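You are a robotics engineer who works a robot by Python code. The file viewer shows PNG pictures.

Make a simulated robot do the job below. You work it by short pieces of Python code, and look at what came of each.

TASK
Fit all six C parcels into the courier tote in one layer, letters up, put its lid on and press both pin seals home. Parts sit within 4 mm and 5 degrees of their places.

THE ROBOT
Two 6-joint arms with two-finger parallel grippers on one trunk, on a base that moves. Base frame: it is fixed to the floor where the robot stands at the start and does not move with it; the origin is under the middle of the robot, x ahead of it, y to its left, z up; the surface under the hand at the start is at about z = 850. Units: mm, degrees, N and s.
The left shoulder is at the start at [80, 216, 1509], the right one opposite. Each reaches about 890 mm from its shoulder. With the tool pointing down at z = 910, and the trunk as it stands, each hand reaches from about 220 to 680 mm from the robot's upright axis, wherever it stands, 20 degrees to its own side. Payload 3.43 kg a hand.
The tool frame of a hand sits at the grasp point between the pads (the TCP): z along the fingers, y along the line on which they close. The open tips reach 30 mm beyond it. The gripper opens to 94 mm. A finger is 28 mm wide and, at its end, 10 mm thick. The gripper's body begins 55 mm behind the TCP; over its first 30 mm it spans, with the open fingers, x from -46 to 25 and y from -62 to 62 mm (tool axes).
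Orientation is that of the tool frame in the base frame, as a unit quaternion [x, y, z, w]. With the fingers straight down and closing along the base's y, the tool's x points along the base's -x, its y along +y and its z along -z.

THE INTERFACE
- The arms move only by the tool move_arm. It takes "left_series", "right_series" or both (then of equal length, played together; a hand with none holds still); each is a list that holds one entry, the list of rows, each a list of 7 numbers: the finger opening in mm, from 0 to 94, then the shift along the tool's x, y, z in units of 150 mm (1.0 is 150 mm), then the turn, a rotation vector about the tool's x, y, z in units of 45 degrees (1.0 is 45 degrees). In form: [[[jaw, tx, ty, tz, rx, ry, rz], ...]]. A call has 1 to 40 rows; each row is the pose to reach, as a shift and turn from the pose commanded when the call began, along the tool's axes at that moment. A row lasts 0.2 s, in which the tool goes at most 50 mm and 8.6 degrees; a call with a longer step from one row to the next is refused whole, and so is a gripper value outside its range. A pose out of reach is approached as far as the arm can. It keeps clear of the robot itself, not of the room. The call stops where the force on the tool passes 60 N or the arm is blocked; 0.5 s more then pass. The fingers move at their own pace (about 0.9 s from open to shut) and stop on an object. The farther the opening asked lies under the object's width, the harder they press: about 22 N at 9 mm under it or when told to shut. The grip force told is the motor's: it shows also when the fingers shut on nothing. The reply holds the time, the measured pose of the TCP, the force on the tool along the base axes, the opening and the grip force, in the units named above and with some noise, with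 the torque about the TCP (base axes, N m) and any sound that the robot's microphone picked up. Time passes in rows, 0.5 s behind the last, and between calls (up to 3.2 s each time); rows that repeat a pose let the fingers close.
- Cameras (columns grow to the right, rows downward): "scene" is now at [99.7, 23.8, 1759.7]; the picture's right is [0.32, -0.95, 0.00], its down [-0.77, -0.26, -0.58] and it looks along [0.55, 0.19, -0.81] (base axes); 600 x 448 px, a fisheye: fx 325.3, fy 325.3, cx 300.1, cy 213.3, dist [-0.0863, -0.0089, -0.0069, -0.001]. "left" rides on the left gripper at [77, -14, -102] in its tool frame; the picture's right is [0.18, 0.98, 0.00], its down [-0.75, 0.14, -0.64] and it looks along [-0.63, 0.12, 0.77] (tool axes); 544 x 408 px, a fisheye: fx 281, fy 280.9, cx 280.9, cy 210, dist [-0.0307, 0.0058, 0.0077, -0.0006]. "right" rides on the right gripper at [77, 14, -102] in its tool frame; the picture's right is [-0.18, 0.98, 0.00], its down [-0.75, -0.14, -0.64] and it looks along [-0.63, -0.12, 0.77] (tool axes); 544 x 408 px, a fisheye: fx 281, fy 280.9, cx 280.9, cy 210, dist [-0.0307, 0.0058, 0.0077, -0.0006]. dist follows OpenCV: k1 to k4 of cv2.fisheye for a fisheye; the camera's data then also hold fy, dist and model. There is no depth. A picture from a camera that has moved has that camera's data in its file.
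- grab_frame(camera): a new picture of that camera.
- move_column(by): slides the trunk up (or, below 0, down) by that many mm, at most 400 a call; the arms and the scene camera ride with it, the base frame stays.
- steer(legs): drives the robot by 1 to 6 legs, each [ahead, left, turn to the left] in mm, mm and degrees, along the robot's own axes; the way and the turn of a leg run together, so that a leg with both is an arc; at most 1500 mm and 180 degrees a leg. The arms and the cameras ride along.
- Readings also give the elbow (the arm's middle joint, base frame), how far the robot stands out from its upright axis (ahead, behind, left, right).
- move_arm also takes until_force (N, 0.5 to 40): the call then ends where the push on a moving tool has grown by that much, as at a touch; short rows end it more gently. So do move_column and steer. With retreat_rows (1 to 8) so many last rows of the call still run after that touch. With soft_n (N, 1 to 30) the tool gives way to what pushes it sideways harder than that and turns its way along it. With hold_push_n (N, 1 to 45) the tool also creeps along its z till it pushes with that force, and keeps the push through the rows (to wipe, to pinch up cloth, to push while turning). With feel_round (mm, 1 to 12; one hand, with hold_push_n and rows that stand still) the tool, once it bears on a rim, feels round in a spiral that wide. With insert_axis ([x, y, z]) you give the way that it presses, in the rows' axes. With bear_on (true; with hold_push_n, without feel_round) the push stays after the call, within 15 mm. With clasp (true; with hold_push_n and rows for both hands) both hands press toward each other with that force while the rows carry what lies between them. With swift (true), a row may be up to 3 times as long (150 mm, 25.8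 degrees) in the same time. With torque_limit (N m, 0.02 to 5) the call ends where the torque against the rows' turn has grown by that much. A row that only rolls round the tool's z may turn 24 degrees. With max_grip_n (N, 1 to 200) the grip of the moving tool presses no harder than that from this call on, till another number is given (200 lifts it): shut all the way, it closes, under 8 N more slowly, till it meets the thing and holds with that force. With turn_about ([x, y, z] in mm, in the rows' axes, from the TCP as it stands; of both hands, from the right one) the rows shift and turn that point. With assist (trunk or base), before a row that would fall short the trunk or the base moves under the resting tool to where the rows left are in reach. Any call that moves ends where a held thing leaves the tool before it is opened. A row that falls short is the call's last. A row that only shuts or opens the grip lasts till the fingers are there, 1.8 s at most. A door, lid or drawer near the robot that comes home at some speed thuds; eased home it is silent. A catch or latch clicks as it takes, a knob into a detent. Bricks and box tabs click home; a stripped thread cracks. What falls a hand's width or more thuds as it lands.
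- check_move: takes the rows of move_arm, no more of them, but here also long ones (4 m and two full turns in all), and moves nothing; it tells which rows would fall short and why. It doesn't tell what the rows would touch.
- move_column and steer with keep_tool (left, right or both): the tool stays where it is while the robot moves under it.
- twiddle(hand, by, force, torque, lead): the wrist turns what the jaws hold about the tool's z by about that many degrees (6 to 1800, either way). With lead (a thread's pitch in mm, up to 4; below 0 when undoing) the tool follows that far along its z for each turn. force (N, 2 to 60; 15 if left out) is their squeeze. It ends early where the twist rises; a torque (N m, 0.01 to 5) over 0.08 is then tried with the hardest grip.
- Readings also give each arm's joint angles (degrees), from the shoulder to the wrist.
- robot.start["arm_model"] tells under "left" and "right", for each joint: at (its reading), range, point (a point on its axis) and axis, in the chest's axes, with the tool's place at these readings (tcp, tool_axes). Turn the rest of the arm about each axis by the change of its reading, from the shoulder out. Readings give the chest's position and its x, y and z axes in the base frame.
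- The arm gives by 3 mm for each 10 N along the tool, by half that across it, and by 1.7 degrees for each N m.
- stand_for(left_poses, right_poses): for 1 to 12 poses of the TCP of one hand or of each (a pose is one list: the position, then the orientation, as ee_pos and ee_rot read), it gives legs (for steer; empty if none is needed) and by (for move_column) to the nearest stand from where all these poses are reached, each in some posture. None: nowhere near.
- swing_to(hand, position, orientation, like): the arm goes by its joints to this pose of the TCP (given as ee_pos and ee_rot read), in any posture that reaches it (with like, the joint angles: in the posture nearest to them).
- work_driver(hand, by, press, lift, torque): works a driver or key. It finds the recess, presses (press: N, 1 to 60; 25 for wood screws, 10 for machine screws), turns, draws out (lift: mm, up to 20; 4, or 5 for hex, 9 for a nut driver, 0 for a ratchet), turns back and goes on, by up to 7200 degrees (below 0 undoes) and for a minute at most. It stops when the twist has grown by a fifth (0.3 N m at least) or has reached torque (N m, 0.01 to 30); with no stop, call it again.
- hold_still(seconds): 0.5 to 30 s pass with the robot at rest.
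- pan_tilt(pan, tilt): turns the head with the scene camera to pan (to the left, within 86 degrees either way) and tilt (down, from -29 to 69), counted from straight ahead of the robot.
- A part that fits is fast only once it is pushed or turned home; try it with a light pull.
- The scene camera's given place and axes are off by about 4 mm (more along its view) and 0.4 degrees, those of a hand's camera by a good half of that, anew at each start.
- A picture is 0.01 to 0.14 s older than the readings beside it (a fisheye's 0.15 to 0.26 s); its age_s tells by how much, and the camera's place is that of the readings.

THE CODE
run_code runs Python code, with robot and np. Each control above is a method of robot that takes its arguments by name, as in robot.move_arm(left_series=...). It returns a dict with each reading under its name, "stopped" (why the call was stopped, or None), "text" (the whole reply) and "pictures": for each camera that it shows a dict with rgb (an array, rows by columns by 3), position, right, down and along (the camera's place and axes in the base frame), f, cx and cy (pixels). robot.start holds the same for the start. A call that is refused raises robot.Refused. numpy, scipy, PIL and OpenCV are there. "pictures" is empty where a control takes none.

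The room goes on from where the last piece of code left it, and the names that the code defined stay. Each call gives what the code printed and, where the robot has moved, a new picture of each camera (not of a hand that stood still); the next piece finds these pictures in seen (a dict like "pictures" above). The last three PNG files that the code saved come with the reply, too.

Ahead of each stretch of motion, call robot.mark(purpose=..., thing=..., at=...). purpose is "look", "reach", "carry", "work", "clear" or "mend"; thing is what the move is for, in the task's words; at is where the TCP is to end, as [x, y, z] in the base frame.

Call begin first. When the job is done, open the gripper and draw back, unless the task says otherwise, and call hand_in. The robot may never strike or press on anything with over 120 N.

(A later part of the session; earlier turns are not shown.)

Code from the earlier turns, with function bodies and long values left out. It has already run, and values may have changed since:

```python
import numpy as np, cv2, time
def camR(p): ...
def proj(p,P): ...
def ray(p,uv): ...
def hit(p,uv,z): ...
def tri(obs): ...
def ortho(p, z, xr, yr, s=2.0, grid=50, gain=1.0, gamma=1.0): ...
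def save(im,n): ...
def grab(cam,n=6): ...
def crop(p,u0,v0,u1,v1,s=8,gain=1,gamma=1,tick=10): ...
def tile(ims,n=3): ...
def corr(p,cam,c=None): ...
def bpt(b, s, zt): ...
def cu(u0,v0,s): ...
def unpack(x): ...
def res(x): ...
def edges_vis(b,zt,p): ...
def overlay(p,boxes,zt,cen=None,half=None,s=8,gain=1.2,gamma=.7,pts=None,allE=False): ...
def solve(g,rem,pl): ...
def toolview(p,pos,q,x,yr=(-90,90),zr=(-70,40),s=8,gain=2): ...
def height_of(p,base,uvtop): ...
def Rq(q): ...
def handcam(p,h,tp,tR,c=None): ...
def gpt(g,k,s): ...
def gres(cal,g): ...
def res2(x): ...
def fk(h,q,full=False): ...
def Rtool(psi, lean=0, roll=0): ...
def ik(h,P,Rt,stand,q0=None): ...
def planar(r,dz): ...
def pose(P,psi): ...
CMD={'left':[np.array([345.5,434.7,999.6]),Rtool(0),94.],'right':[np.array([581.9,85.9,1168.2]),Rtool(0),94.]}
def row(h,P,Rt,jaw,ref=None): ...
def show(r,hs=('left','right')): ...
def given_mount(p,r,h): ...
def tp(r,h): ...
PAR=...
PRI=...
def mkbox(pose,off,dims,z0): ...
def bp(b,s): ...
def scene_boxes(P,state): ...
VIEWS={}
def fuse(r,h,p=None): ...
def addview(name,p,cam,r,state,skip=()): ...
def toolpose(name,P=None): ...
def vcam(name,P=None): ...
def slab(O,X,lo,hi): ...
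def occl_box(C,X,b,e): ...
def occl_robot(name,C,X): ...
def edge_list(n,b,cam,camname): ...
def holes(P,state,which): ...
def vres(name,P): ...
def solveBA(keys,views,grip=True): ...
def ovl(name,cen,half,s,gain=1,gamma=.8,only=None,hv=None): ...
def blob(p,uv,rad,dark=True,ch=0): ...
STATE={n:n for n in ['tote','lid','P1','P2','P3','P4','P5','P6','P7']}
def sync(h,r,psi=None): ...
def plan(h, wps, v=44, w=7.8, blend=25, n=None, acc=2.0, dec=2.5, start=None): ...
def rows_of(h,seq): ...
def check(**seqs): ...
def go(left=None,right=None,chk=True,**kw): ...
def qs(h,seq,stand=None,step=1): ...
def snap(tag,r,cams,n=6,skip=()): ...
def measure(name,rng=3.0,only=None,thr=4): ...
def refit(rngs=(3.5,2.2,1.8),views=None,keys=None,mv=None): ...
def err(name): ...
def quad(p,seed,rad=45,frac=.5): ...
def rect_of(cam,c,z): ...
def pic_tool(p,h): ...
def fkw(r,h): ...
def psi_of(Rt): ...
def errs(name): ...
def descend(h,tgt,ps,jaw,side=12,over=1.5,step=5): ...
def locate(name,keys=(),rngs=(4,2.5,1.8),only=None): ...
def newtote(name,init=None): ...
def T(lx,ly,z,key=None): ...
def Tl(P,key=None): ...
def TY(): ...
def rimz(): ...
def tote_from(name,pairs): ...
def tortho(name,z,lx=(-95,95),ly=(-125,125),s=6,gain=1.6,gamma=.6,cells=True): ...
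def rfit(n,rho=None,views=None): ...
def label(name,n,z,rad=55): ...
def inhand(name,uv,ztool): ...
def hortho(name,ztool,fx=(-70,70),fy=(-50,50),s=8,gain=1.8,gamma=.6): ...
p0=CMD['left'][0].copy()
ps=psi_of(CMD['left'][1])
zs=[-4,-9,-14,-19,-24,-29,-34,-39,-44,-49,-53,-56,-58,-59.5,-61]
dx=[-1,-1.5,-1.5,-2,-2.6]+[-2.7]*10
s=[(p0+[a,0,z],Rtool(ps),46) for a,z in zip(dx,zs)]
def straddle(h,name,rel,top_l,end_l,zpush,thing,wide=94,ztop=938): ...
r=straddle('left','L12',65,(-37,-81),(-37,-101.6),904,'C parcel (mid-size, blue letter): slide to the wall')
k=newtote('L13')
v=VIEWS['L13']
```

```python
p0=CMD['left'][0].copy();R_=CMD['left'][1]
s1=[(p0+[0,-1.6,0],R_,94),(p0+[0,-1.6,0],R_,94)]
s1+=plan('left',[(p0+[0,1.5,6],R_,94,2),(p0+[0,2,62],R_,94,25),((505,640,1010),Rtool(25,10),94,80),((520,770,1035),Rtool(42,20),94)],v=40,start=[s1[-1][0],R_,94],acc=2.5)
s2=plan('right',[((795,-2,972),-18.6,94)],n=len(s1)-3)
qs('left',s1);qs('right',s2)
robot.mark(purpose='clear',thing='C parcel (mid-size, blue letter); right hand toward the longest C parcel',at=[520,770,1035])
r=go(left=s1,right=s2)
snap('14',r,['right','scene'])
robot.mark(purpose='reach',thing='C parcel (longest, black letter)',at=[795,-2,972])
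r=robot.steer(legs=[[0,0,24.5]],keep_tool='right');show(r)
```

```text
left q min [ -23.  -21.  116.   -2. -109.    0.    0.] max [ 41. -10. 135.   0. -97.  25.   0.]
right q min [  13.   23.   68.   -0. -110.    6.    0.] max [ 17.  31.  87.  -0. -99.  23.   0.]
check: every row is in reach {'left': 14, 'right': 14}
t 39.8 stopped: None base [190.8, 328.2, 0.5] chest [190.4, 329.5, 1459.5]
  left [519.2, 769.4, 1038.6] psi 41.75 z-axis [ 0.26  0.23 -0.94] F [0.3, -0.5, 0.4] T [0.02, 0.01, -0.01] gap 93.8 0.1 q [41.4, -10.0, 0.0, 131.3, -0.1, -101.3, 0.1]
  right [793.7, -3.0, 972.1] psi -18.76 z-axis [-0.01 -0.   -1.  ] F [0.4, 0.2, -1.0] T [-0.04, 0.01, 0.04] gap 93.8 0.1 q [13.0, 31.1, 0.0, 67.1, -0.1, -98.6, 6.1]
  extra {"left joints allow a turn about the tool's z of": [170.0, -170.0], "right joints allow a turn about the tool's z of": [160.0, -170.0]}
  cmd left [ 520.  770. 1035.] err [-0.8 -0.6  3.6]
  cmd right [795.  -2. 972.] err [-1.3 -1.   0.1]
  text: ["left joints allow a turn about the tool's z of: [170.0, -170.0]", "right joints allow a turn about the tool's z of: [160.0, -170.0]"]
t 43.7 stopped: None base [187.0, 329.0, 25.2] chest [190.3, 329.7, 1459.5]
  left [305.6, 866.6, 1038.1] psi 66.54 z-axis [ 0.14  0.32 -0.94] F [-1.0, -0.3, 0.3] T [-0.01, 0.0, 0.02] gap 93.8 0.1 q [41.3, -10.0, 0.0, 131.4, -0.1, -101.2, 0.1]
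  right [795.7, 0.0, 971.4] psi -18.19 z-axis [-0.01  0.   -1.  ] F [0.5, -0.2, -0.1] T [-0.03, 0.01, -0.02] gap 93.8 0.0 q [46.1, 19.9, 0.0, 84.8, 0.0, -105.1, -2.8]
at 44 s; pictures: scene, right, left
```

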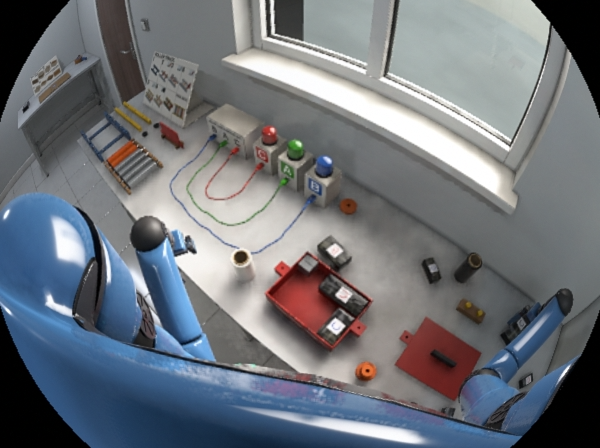

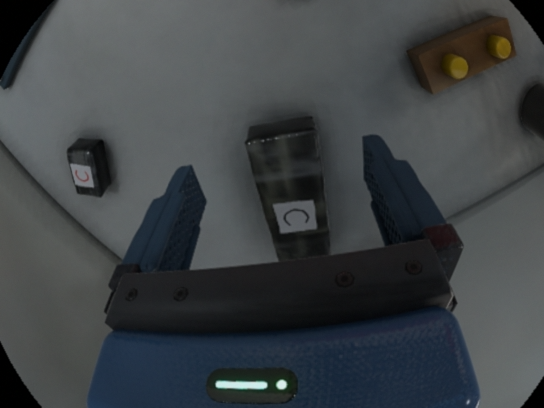

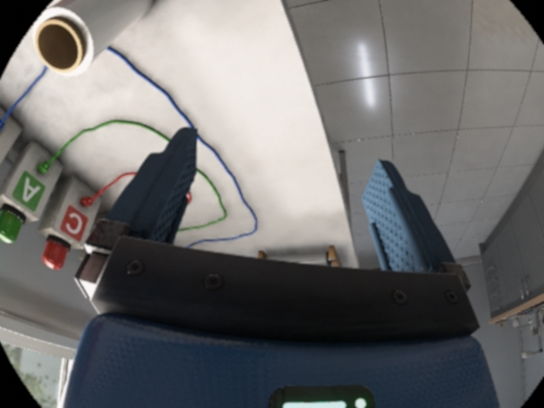

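```python
STAND=[190.3,329.7,25.0,1459.5]
snap('15',r,['right','scene'],n=10)
CMD['right']=[VIEWS['R15']['tp'][0].copy(),Rtool(-18.2),94];CMD['left']=[np.array(r['left_ee_pos']),Rq(r['left_ee_rot']),94]
print(VIEWS['R15']['tp'][0],psi_of(VIEWS['R15']['tp'][1]),pic_tool(VIEWS['R15']['p'],'right')[0],fkw(r,'right')[0],psi_of(fkw(r,'right')[1]))
for vn in ('R14','R15'): locate(vn,rngs=(5,3,2))
refit((2,),views=['R0','R1','R2','R3','R14','R15'],keys=['P3','P3D','P2','P2D','n_R14','n_R15','n_R2','n_R3'])
for k in ['P3','P3D','P2','P2D']: print(k,PAR[k])
print(toolpose('R15')[0],psi_of(toolpose('R15')[1]))
for vn in ('R0','R1','R14','R15'): print(vn,label(vn,'P3',881.5,35))
save(ovl('R15',(272,150),272,3,hv=150,gain=1.8,gamma=.7),'a.png')
save(ovl('S15','tote',70,9,gain=1,gamma=.8),'b.png')
```

```text
[797.06   0.33 971.31] -18.223372646927015 [798.42   0.65 971.22] [795.59  -2.07 971.32] -18.25611863973457
R14 n [ 0.72  0.39 -0.57 -0.1   0.11 -0.06] tool [795.68  -3.26 971.22] local [ 252.82 -572.64] psi -18.91 cost 16.5/93
R15 n [-0.09 -1.68 -0.46 -0.18  0.09 -0.19] tool [796.97  -1.35 970.85] local [ 254.19 -570.78] psi -18.42 cost 18.4/93
cost 117.2 868
P3 [876.2  -28.78 -18.5 ]
P3D [156.61  54.95  31.12]
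P2 [ 731.88 -191.3   -38.32]
P2D [54.04 33.21 25.18]
[796.75  -1.41 971.34] -18.40465058903807
R0 (array([879.19, -29.98]), np.float64(34.7342829549843), ((35.491294860839844, 36.89274978637695), 71.72489166259766))
R1 (array([878.14, -32.1 ]), np.float64(35.205831560531855), ((36.94772720336914, 36.76242446899414), 69.36904907226562))
R14 (array([879.06, -30.36]), np.float64(35.251051157392105), ((36.16941833496094, 36.57658004760742), 71.04158020019531))
R15 (array([878.93, -30.28]), np.float64(35.361486770342374), ((36.52885055541992, 36.66233444213867), 70.14600372314453))
at 44 s; pictures: a.png, b.png
```

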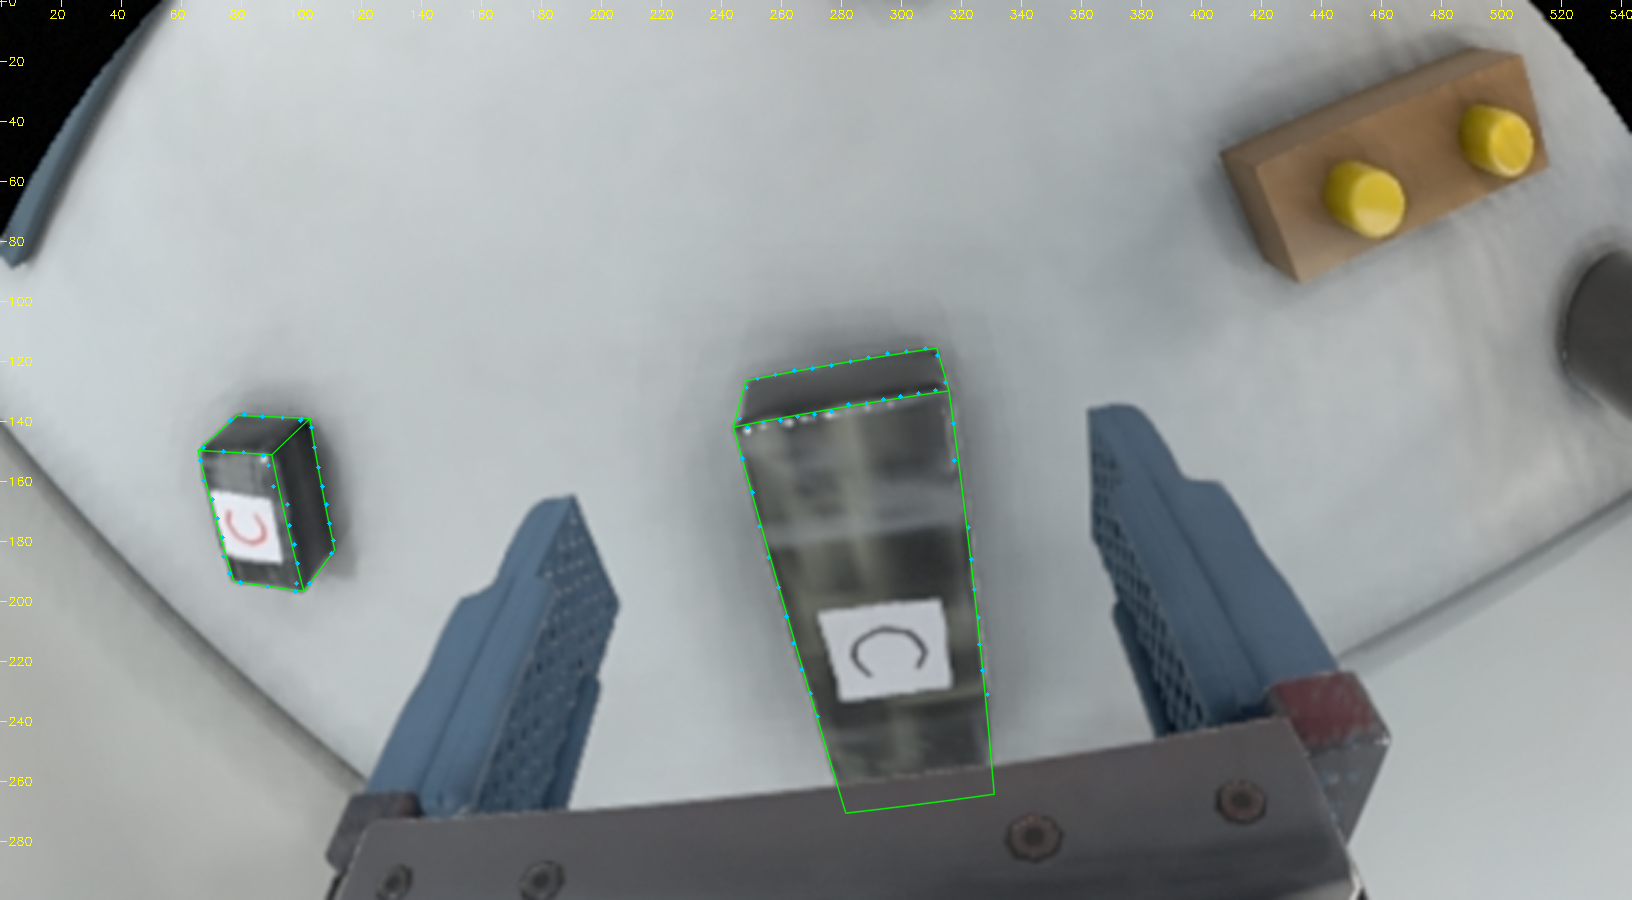

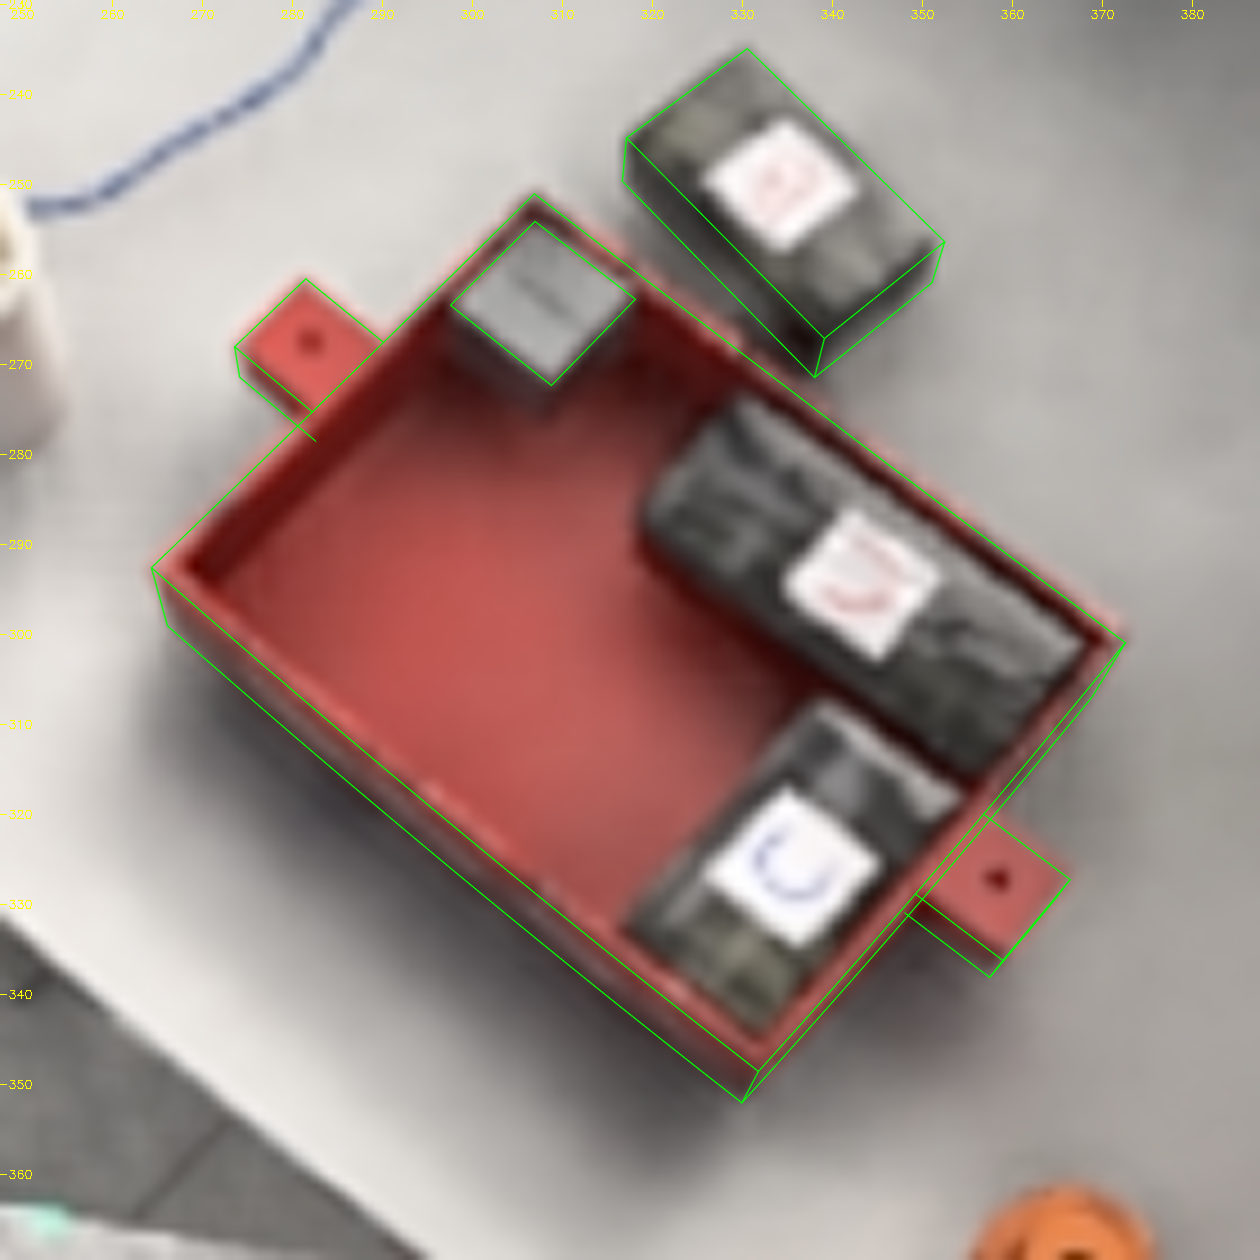

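```python
e,ey=errs('R15');print(e,ey)
ps=-18.5;u=np.array([np.cos(np.radians(ps)),np.sin(np.radians(ps)),0]);g=np.array([876.5,-29,899])-15*u-e
s=plan('right',[(g-6*u+[0,0,35],ps-ey,80,25),(g,ps-ey,80)],v=26,dec=3)
robot.mark(purpose='reach',thing='C parcel (longest, black letter)',at=g.tolist())
r=go(right=s)
r=go(right=[(g,Rtool(ps-ey),46)],chk=False)
STATE.pop('P3');snap('16',r,['right'])
VIEWS['R16']['held']=[((-100,-30,14),(68,30,51))]
P=toolpose('R16')[0];zt_=P[2]-850.5;print(P,zt_)
for H in (30,32,34):
    q=handcam(VIEWS['R16']['p'],'right',np.zeros(3),Rtool(0),PAR['right']);c=quad(VIEWS['R16']['p'],proj(q,(17,0,-(zt_-32))),55);print(H,rect_of(q,c,-(zt_-H)))
save(tile([hortho('R16',zt_-32,(-85,60)),hortho('R16',zt_,(-85,60))],2),'a.png')
```

```text
[-0.31 -1.73  0.03] -0.20465058903807076
check: every row is in reach {'right': 7}
t 45.5 stopped: None base [187.0, 329.0, 25.2] chest [190.4, 329.7, 1459.5]
  right [859.9, -24.7, 897.2] psi -18.30 z-axis [-0.01  0.   -1.  ] F [0.2, -0.9, 0.0] T [-0.01, 0.03, -0.04] gap 80.1 0.1 q [45.9, 33.7, 0.0, 49.3, 0.0, -83.4, -2.6]
  extra {"right joints allow a turn about the tool's z of": [170.0, -170.0]}
  cmd right [862.59 -22.51 898.97] err [-2.69 -2.19 -1.77]
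  text: ["right joints allow a turn about the tool's z of: [170.0, -170.0]"]
t 46.5 stopped: None base [187.0, 329.0, 25.2] chest [190.5, 329.6, 1459.5]
  right [859.6, -23.2, 897.4] psi -18.30 z-axis [-0.01  0.   -1.  ] F [0.3, 0.0, -0.2] T [-0.02, -0.01, 0.03] gap 59.0 22.1 q [45.9, 33.8, 0.0, 49.1, 0.0, -83.3, -2.6]
  extra {'left_mean force': [-0.12, -0.13, -0.28], 'right_mean force': [0.24, 0.14, -0.06], "right joints allow a turn about the tool's z of": [170.0, -170.0]}
  cmd right [862.59 -22.51 898.97] err [-2.99 -0.69 -1.57]
  text: ['left_mean force: [-0.12, -0.13, -0.28]', 'right_mean force: [0.24, 0.14, -0.06]', "right joints allow a turn about the tool's z of: [170.0, -170.0]"]
[860.5  -23.49 897.12] 46.619270661512246
30 (array([19.56, -1.04]), np.float64(35.56616193371562), ((36.60289001464844, 36.92222213745117), 89.36180877685547))
32 (array([17.89, -0.74]), np.float64(34.96994928077497), ((35.989295959472656, 36.30327224731445), 89.36180877685547))
34 (array([16.22, -0.44]), np.float64(34.37373656890328), ((35.375701904296875, 35.68433380126953), 89.36180877685547))
at 47 s; pictures: scene, right, a.png
```

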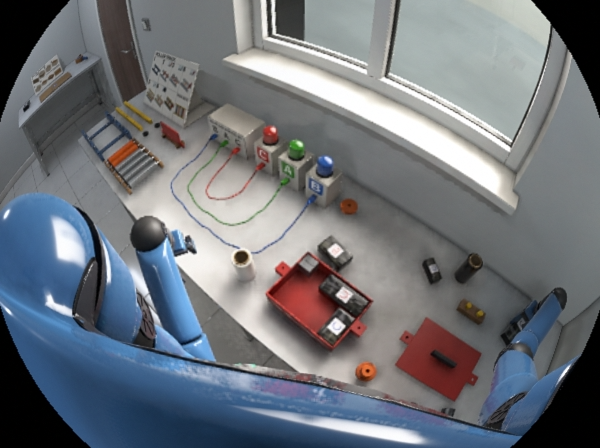

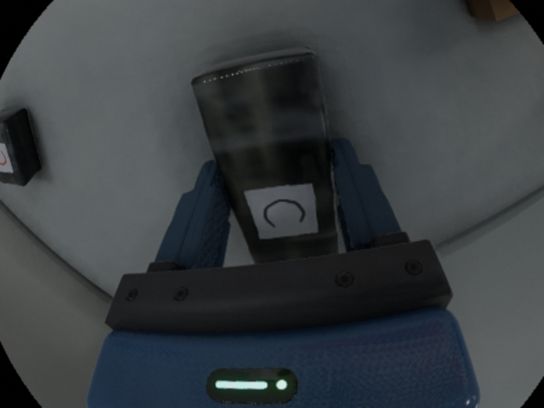

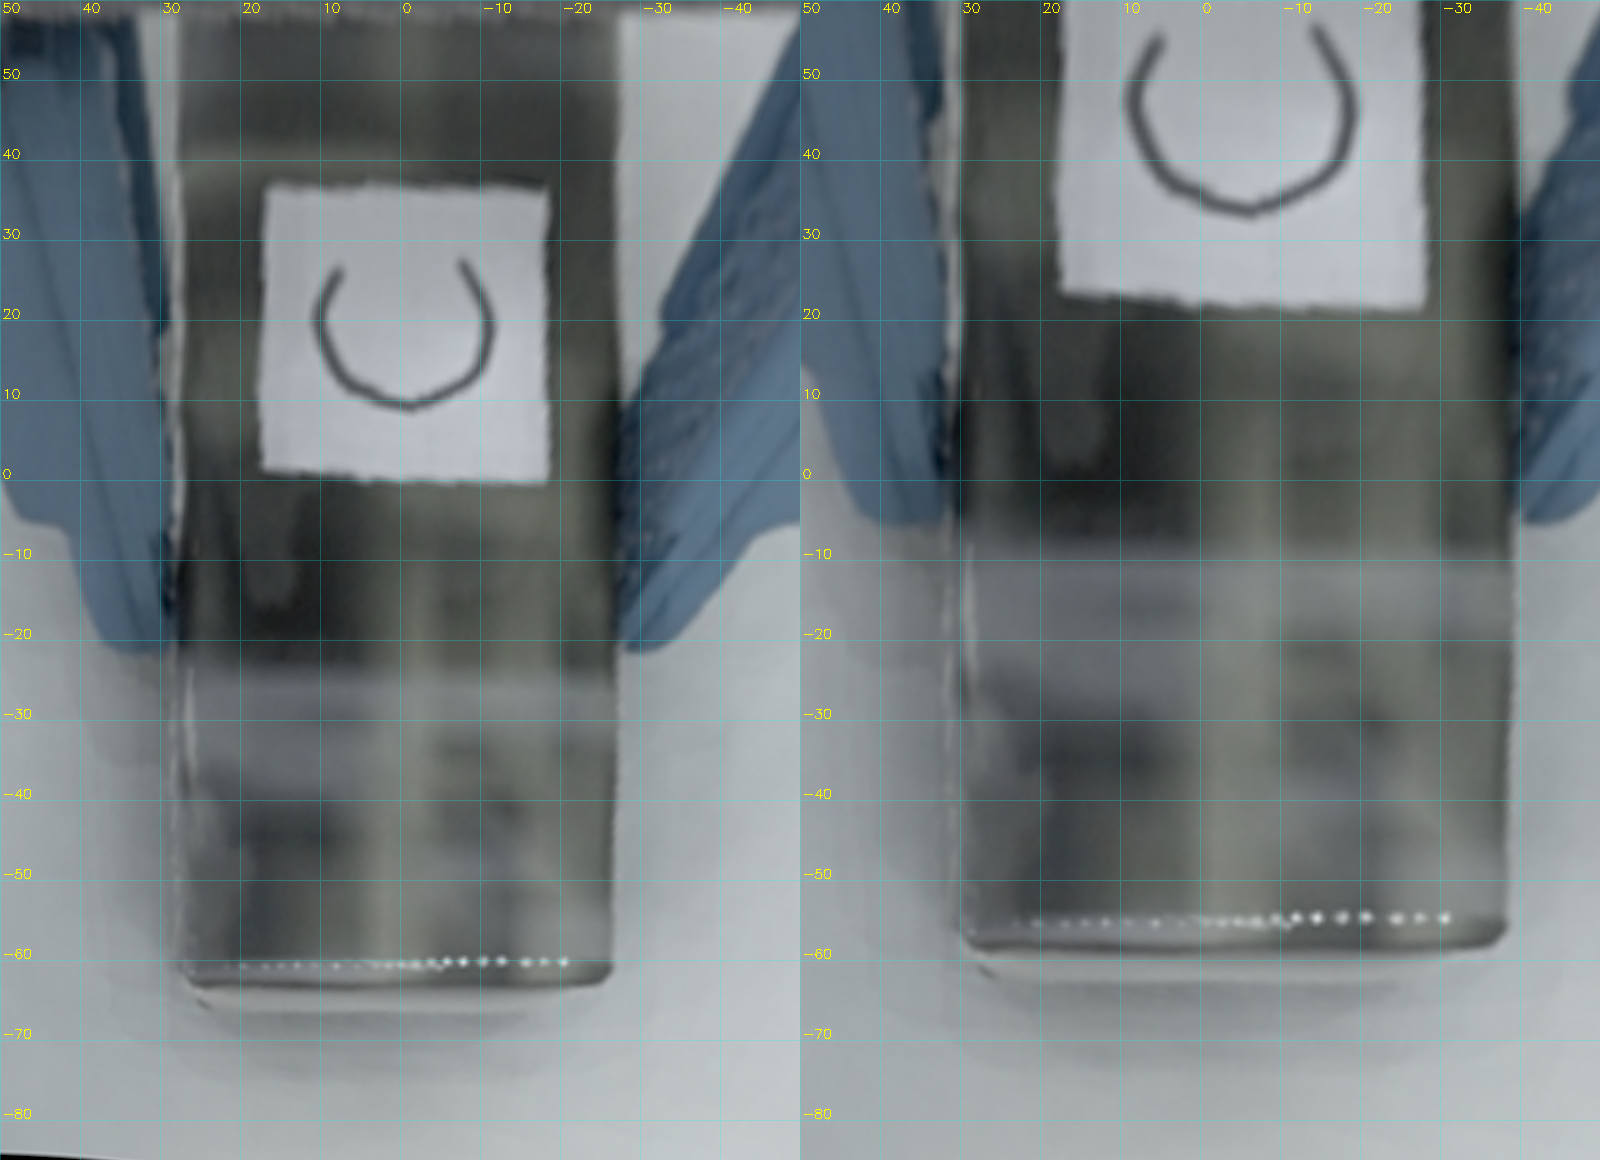

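```python
g=CMD['right'][0].copy();ps0=psi_of(CMD['right'][1]);hv=T(-32,11.5,959);ps=90+TY()
s=plan('right',[(g+[-12,6,72],ps0+3,46,45),((640,300,995),45,46,120),(hv+[0,0,28],ps,46,22),(hv,ps,46)],v=44,dec=4.5)
qs('right',s);print([np.round(q[0]) for q in s[-6:]])
robot.mark(purpose='carry',thing='C parcel (longest, black letter)',at=hv.tolist())
r=go(right=s)
snap('17',r,['right']);VIEWS['R17']['held']=[((-100,-30,14),(66,30,48))]
locate('R17',rngs=(6,4,2.5,1.8))
save(ovl('R17',(272,150),272,3,hv=150,gain=1.5,gamma=.7),'a.png')
```

```text
right q min [ -46.   -4.   53.   -0. -115.  -21.    0.] max [ 45.  33. 119.   0. -86.  -3.   0.]
[array([532., 494., 989.]), array([512., 530., 988.]), array([498., 556., 987.]), array([491., 568., 977.]), array([490., 570., 964.]), array([490., 570., 959.])]
check: right hand would fall short: row 14 (row 14: joint 5 at its end (1 is at the shoulder); short by 33.0 mm and 5.0 degrees; another posture of the arm reaches the last pose; with assist the robot looks for a place from which the rows are in reach) {'right': 22}
Traceback (most recent call last):
  File "code42", line 6, in <module>
    r=go(right=s)
  File "code16", line 34, in go
    if chk and not check(**seqs): raise RuntimeError('not in reach')
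                                  ^^^^^^^^^^^^^^^^^^^^^^^^^^^^^^^^^^
RuntimeError: not in reach
at 47 s; pictures: scene
```

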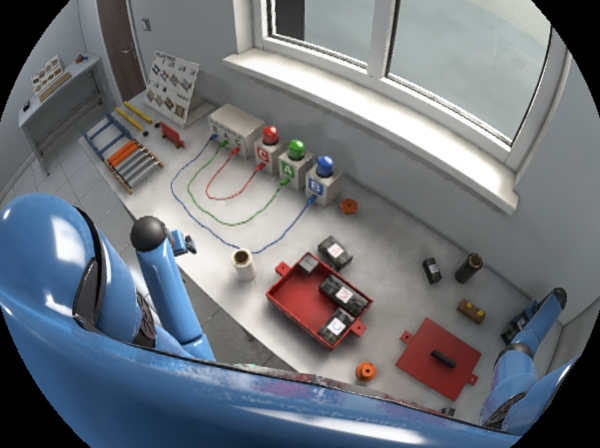

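```python
s=plan('right',[(g+[-12,6,65],ps0+3,46,45),((650,310,975),45,46,120),(hv+[0,0,18],ps,46,16),(hv,ps,46)],v=44,dec=4.5)
qs('right',s);print([np.round(q[0]) for q in s[-6:]])
robot.mark(purpose='carry',thing='C parcel (longest, black letter)',at=hv.tolist())
r=go(right=s)
snap('17',r,['right']);VIEWS['R17']['held']=[((-100,-30,14),(66,30,48))]
locate('R17',rngs=(6,4,2.5,1.8))
save(ovl('R17',(272,150),272,3,hv=150,gain=1.5,gamma=.7),'a.png')
```

```text
right q min [ -46.   -3.   53.   -0. -112.  -22.    0.] max [ 45.  33. 115.   0. -86.  -3.   0.]
[array([542., 484., 976.]), array([520., 521., 977.]), array([502., 550., 977.]), array([494., 563., 975.]), array([490., 570., 964.]), array([490., 570., 959.])]
check: every row is in reach {'right': 21}
t 51.2 stopped: None base [187.0, 329.0, 25.2] chest [190.3, 329.8, 1459.5]
  right [488.8, 570.8, 962.5] psi 91.94 z-axis [-0.01  0.   -1.  ] F [-0.8, -0.2, -2.0] T [-0.02, 0.03, 0.02] gap 59.0 21.9 q [-46.1, 11.5, 0.0, 95.1, 0.5, -106.7, -20.7]
  extra {"right joints allow a turn about the tool's z of": [190.0, -150.0]}
  cmd right [489.65 570.06 959.  ] err [-0.85  0.74  3.5 ]
  text: ["right joints allow a turn about the tool's z of: [190.0, -150.0]"]
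R17 n [-2.02 -0.76 -0.44  0.27 -0.29  0.2 ] tool [487.23 569.7  961.02] local [-34.44  11.23] psi 92.21 cost 12.4/81
at 51 s; pictures: scene, right, a.png
```

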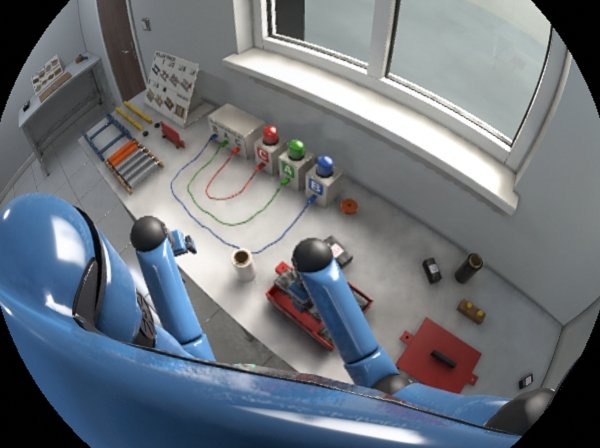

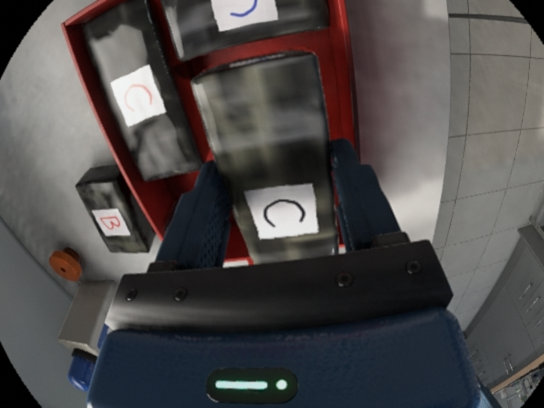

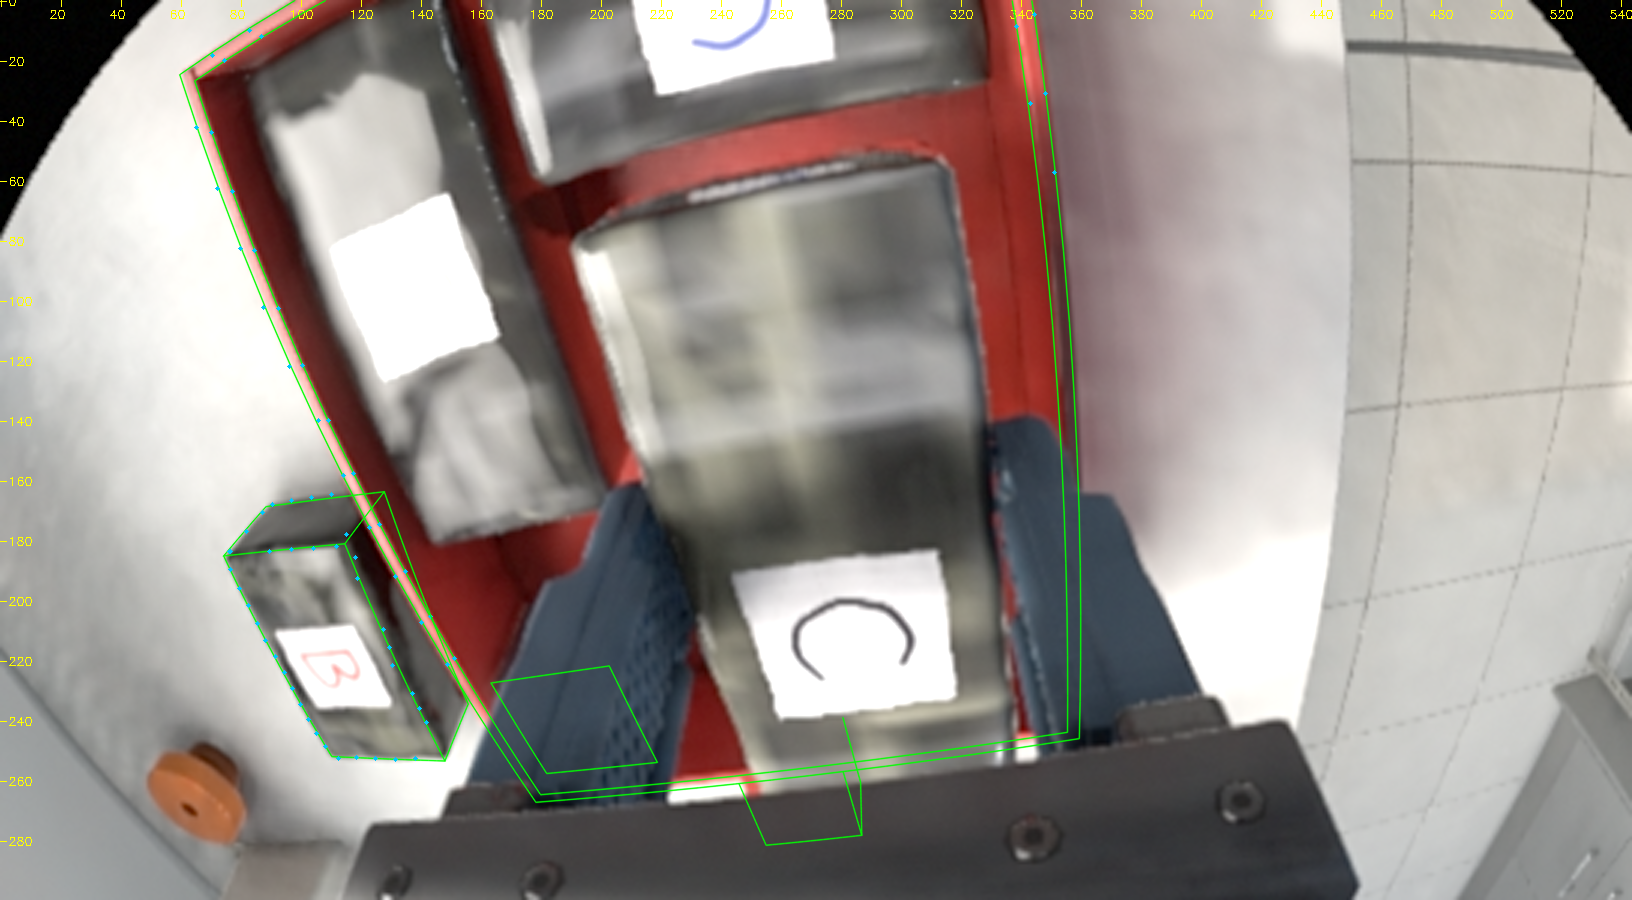

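```python
cam=vcam('R17');print('P5 left side',Tl(hit(cam,[(200,57),(240,46),(280,36.5),(315,30)],887)),'left wall',Tl(hit(cam,[(232,259.5),(341,245)],rimz())))
save(tortho('R17',888,(-95,95),(-100,50),7,gain=1.3),'b.png')
```

```text
P5 left side [[  2.68 -55.09]
 [-23.43 -55.36]
 [-48.2  -56.25]
 [-69.53 -57.14]] left wall [[ 28.08 113.97]
 [-69.92 113.  ]]
at 51 s; pictures: b.png
```

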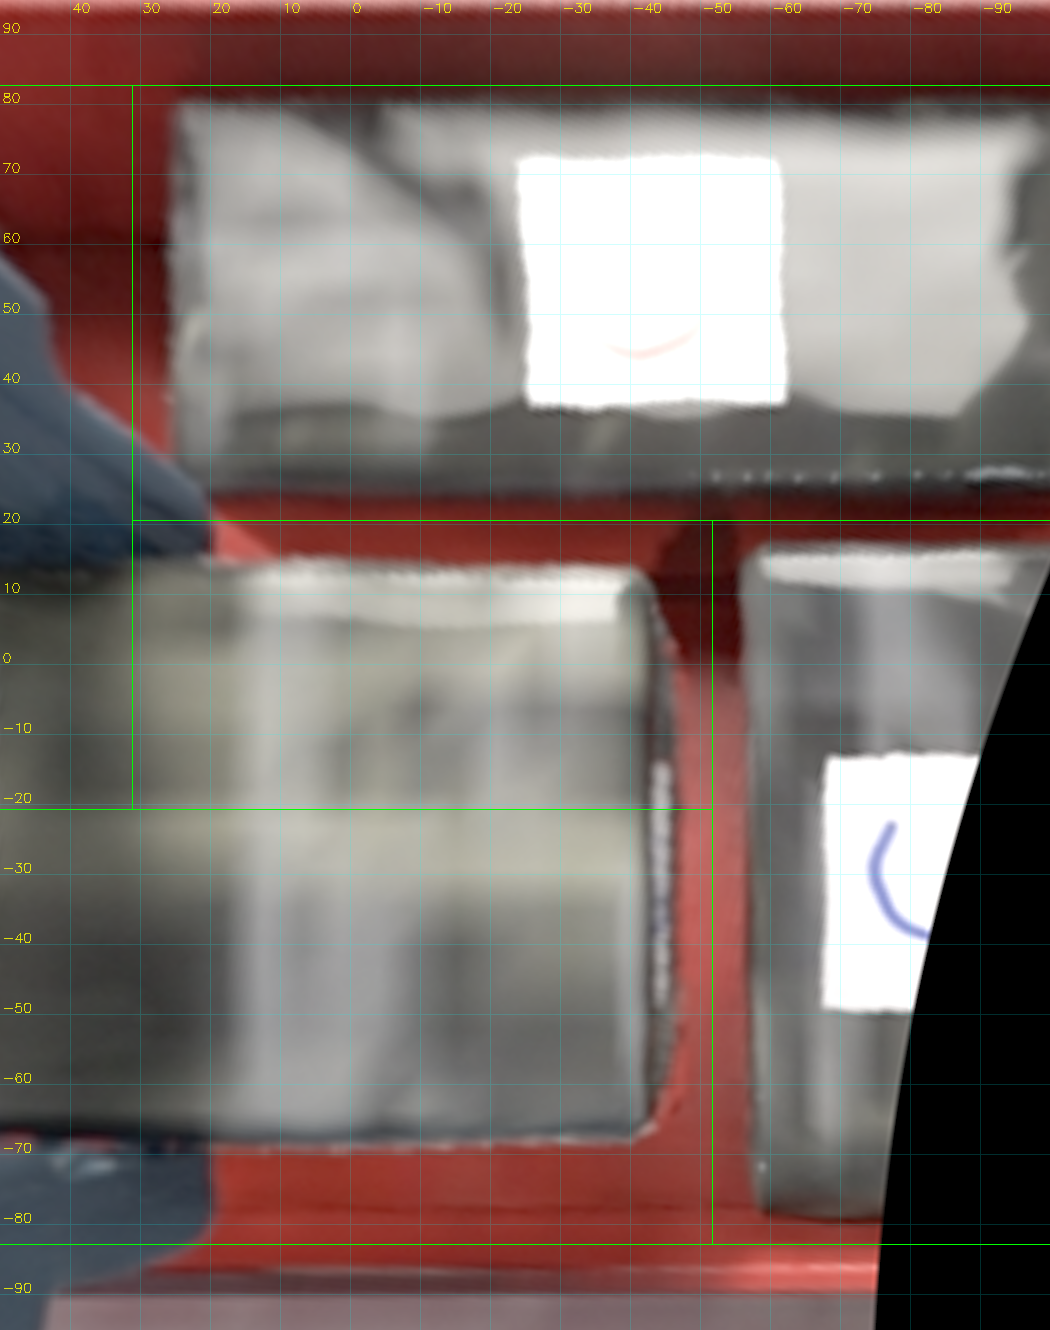

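```python
p0=CMD['right'][0].copy();R_=CMD['right'][1]
zs=[-4,-9,-14,-19,-24,-29,-34,-39,-44,-49,-53,-56,-58,-59.5,-61]
dx=[1.5]+[2.6]*14;dy=[0,0,.3,1.2]+[1.8]*11
s=[(p0+[a,b,z],R_,46) for a,b,z in zip(dx,dy,zs)]
robot.mark(purpose='carry',thing='C parcel (longest, black letter)',at=s[-1][0].tolist())
r=go(right=s,until_force=3.5)
if r['stopped']: CMD['right'][0][:2]=s[-1][0][:2];CMD['right'][0][2]-=1
snap('18',r,['right']);VIEWS['R18']['held']=[((-100,-30,14),(66,30,48))]
k=newtote('R18');locate('R18',[k]);print(k,PAR[k])
save(ovl('R18',(272,150),272,3,hv=150,gain=1.5,gamma=.7),'b.png')
```

```text
check: every row is in reach {'right': 15}
t 54.8 stopped: stopped in row 15 (right hand): the force on the tool changed by as much as was asked; the commanded pose now lies on the row's line, as far along as the tool got base [187.0, 329.0, 25.2] chest [190.4, 329.9, 1459.5]
  right [491.7, 571.7, 903.4] psi 91.94 z-axis [-0.01  0.   -1.  ] F [0.1, -0.6, -2.0] T [-0.01, -0.01, -0.01] gap 59.0 22.0 q [-45.7, 11.0, 0.0, 85.3, 0.5, -96.4, -21.2]
  extra {"right joints allow a turn about the tool's z of": [190.0, -150.0], 'stopped in row 15 (right hand)': "the force on the tool changed by as much as was asked; the commanded pose now lies on the row's line, as far along as the tool got"}
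  cmd right [491.7 571.7 903.4] err [0. 0. 0.]
  text: ["right joints allow a turn about the tool's z of: [190.0, -150.0]", "stopped in row 15 (right hand): the force on the tool changed by as much as was asked; the commanded pose now lies on the row's line, as far along as the tool got"]
R18 n [ 1.19 -0.14 -0.88 -0.01  0.07  0.17] tool [493.27 571.39 902.87] local [-29.75  12.67] psi 92.15 cost 6.8/66
tote6 [523.46 559.82   2.11]
at 55 s; pictures: scene, right, b.png
```

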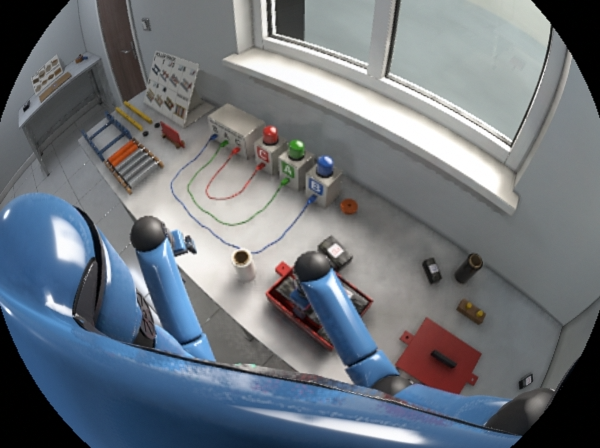

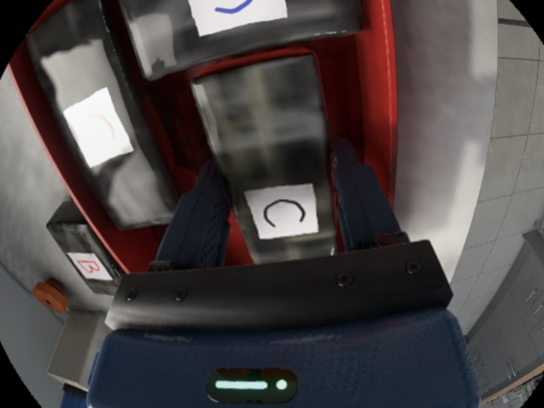

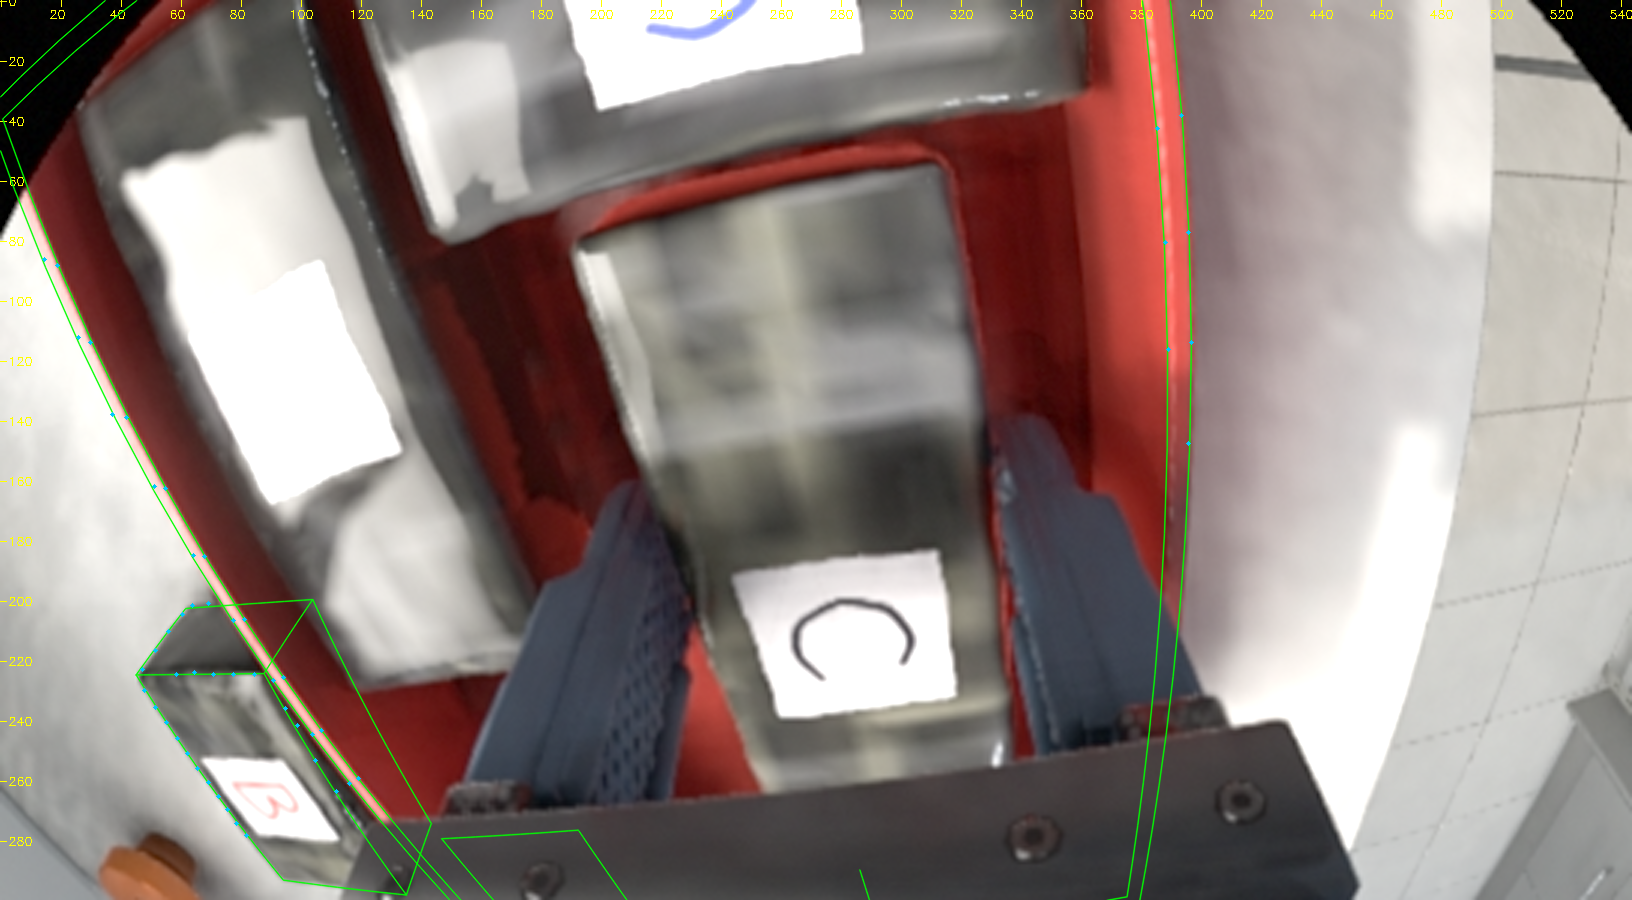

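```python
CMD['right'][0]=np.array([492.25,571.86,901.5])
r=straddle('right','R18',65,(-44.3,29.7),(-71,29.7),903,'C parcel (longest, black letter): slide to the wall')
snap('19',r,['right']);VIEWS['R19']['held']=[((-85,-47,14),(85,11,48))]
k=newtote('R19');locate('R19',[k],rngs=(5,3,2));print(k,PAR[k])
save(ovl('R19',(272,150),272,3,hv=150,gain=1.3,gamma=.7),'a.png')
save(tortho('R19',887,(-95,60),(-70,100),8,gain=1.2),'b.png')
```

```text
e [ 1.02 -0.47  1.37] 0.0536403998260937
check: every row is in reach {'right': 8}
t 57.5 stopped: None base [187.0, 329.0, 25.2] chest [190.4, 329.8, 1459.5]
  right [477.7, 588.3, 938.4] psi 91.95 z-axis [-0.01 -0.   -1.  ] F [0.2, -0.3, 0.2] T [0.01, 0.03, 0.0] gap 93.8 0.0 q [-48.3, 13.2, 0.0, 88.5, 0.4, -101.9, -18.5]
  extra {"right joints allow a turn about the tool's z of": [190.0, -150.0]}
  cmd right [477.08 588.34 936.63] err [ 0.62 -0.04  1.77]
  text: ["right joints allow a turn about the tool's z of: [190.0, -150.0]"]
check: every row is in reach {'right': 9}
t 59.8 stopped: None base [187.0, 329.0, 25.2] chest [191.1, 331.3, 1460.2]
  right [452.1, 588.2, 903.2] psi 91.94 z-axis [-0.  0. -1.] F [4.5, 0.4, -0.7] T [0.01, -0.06, 0.07] gap 93.8 0.0 q [-51.8, 11.8, 0.0, 84.6, 0.2, -96.4, -15.1]
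  extra {"right joints allow a turn about the tool's z of": [180.0, -150.0]}
  cmd right [450.4  587.36 901.63] err [1.7  0.84 1.57]
  text: ["right joints allow a turn about the tool's z of: [180.0, -150.0]"]
R19 n [-1.06 -0.04  0.7  -0.05  0.12  0.2 ] tool [451.09 587.76 904.71] local [-70.53  32.22] psi 92.18 cost 11.7/77
tote7 [522.81 558.29   2.22]
at 60 s; pictures: scene, right, a.png, b.png
```

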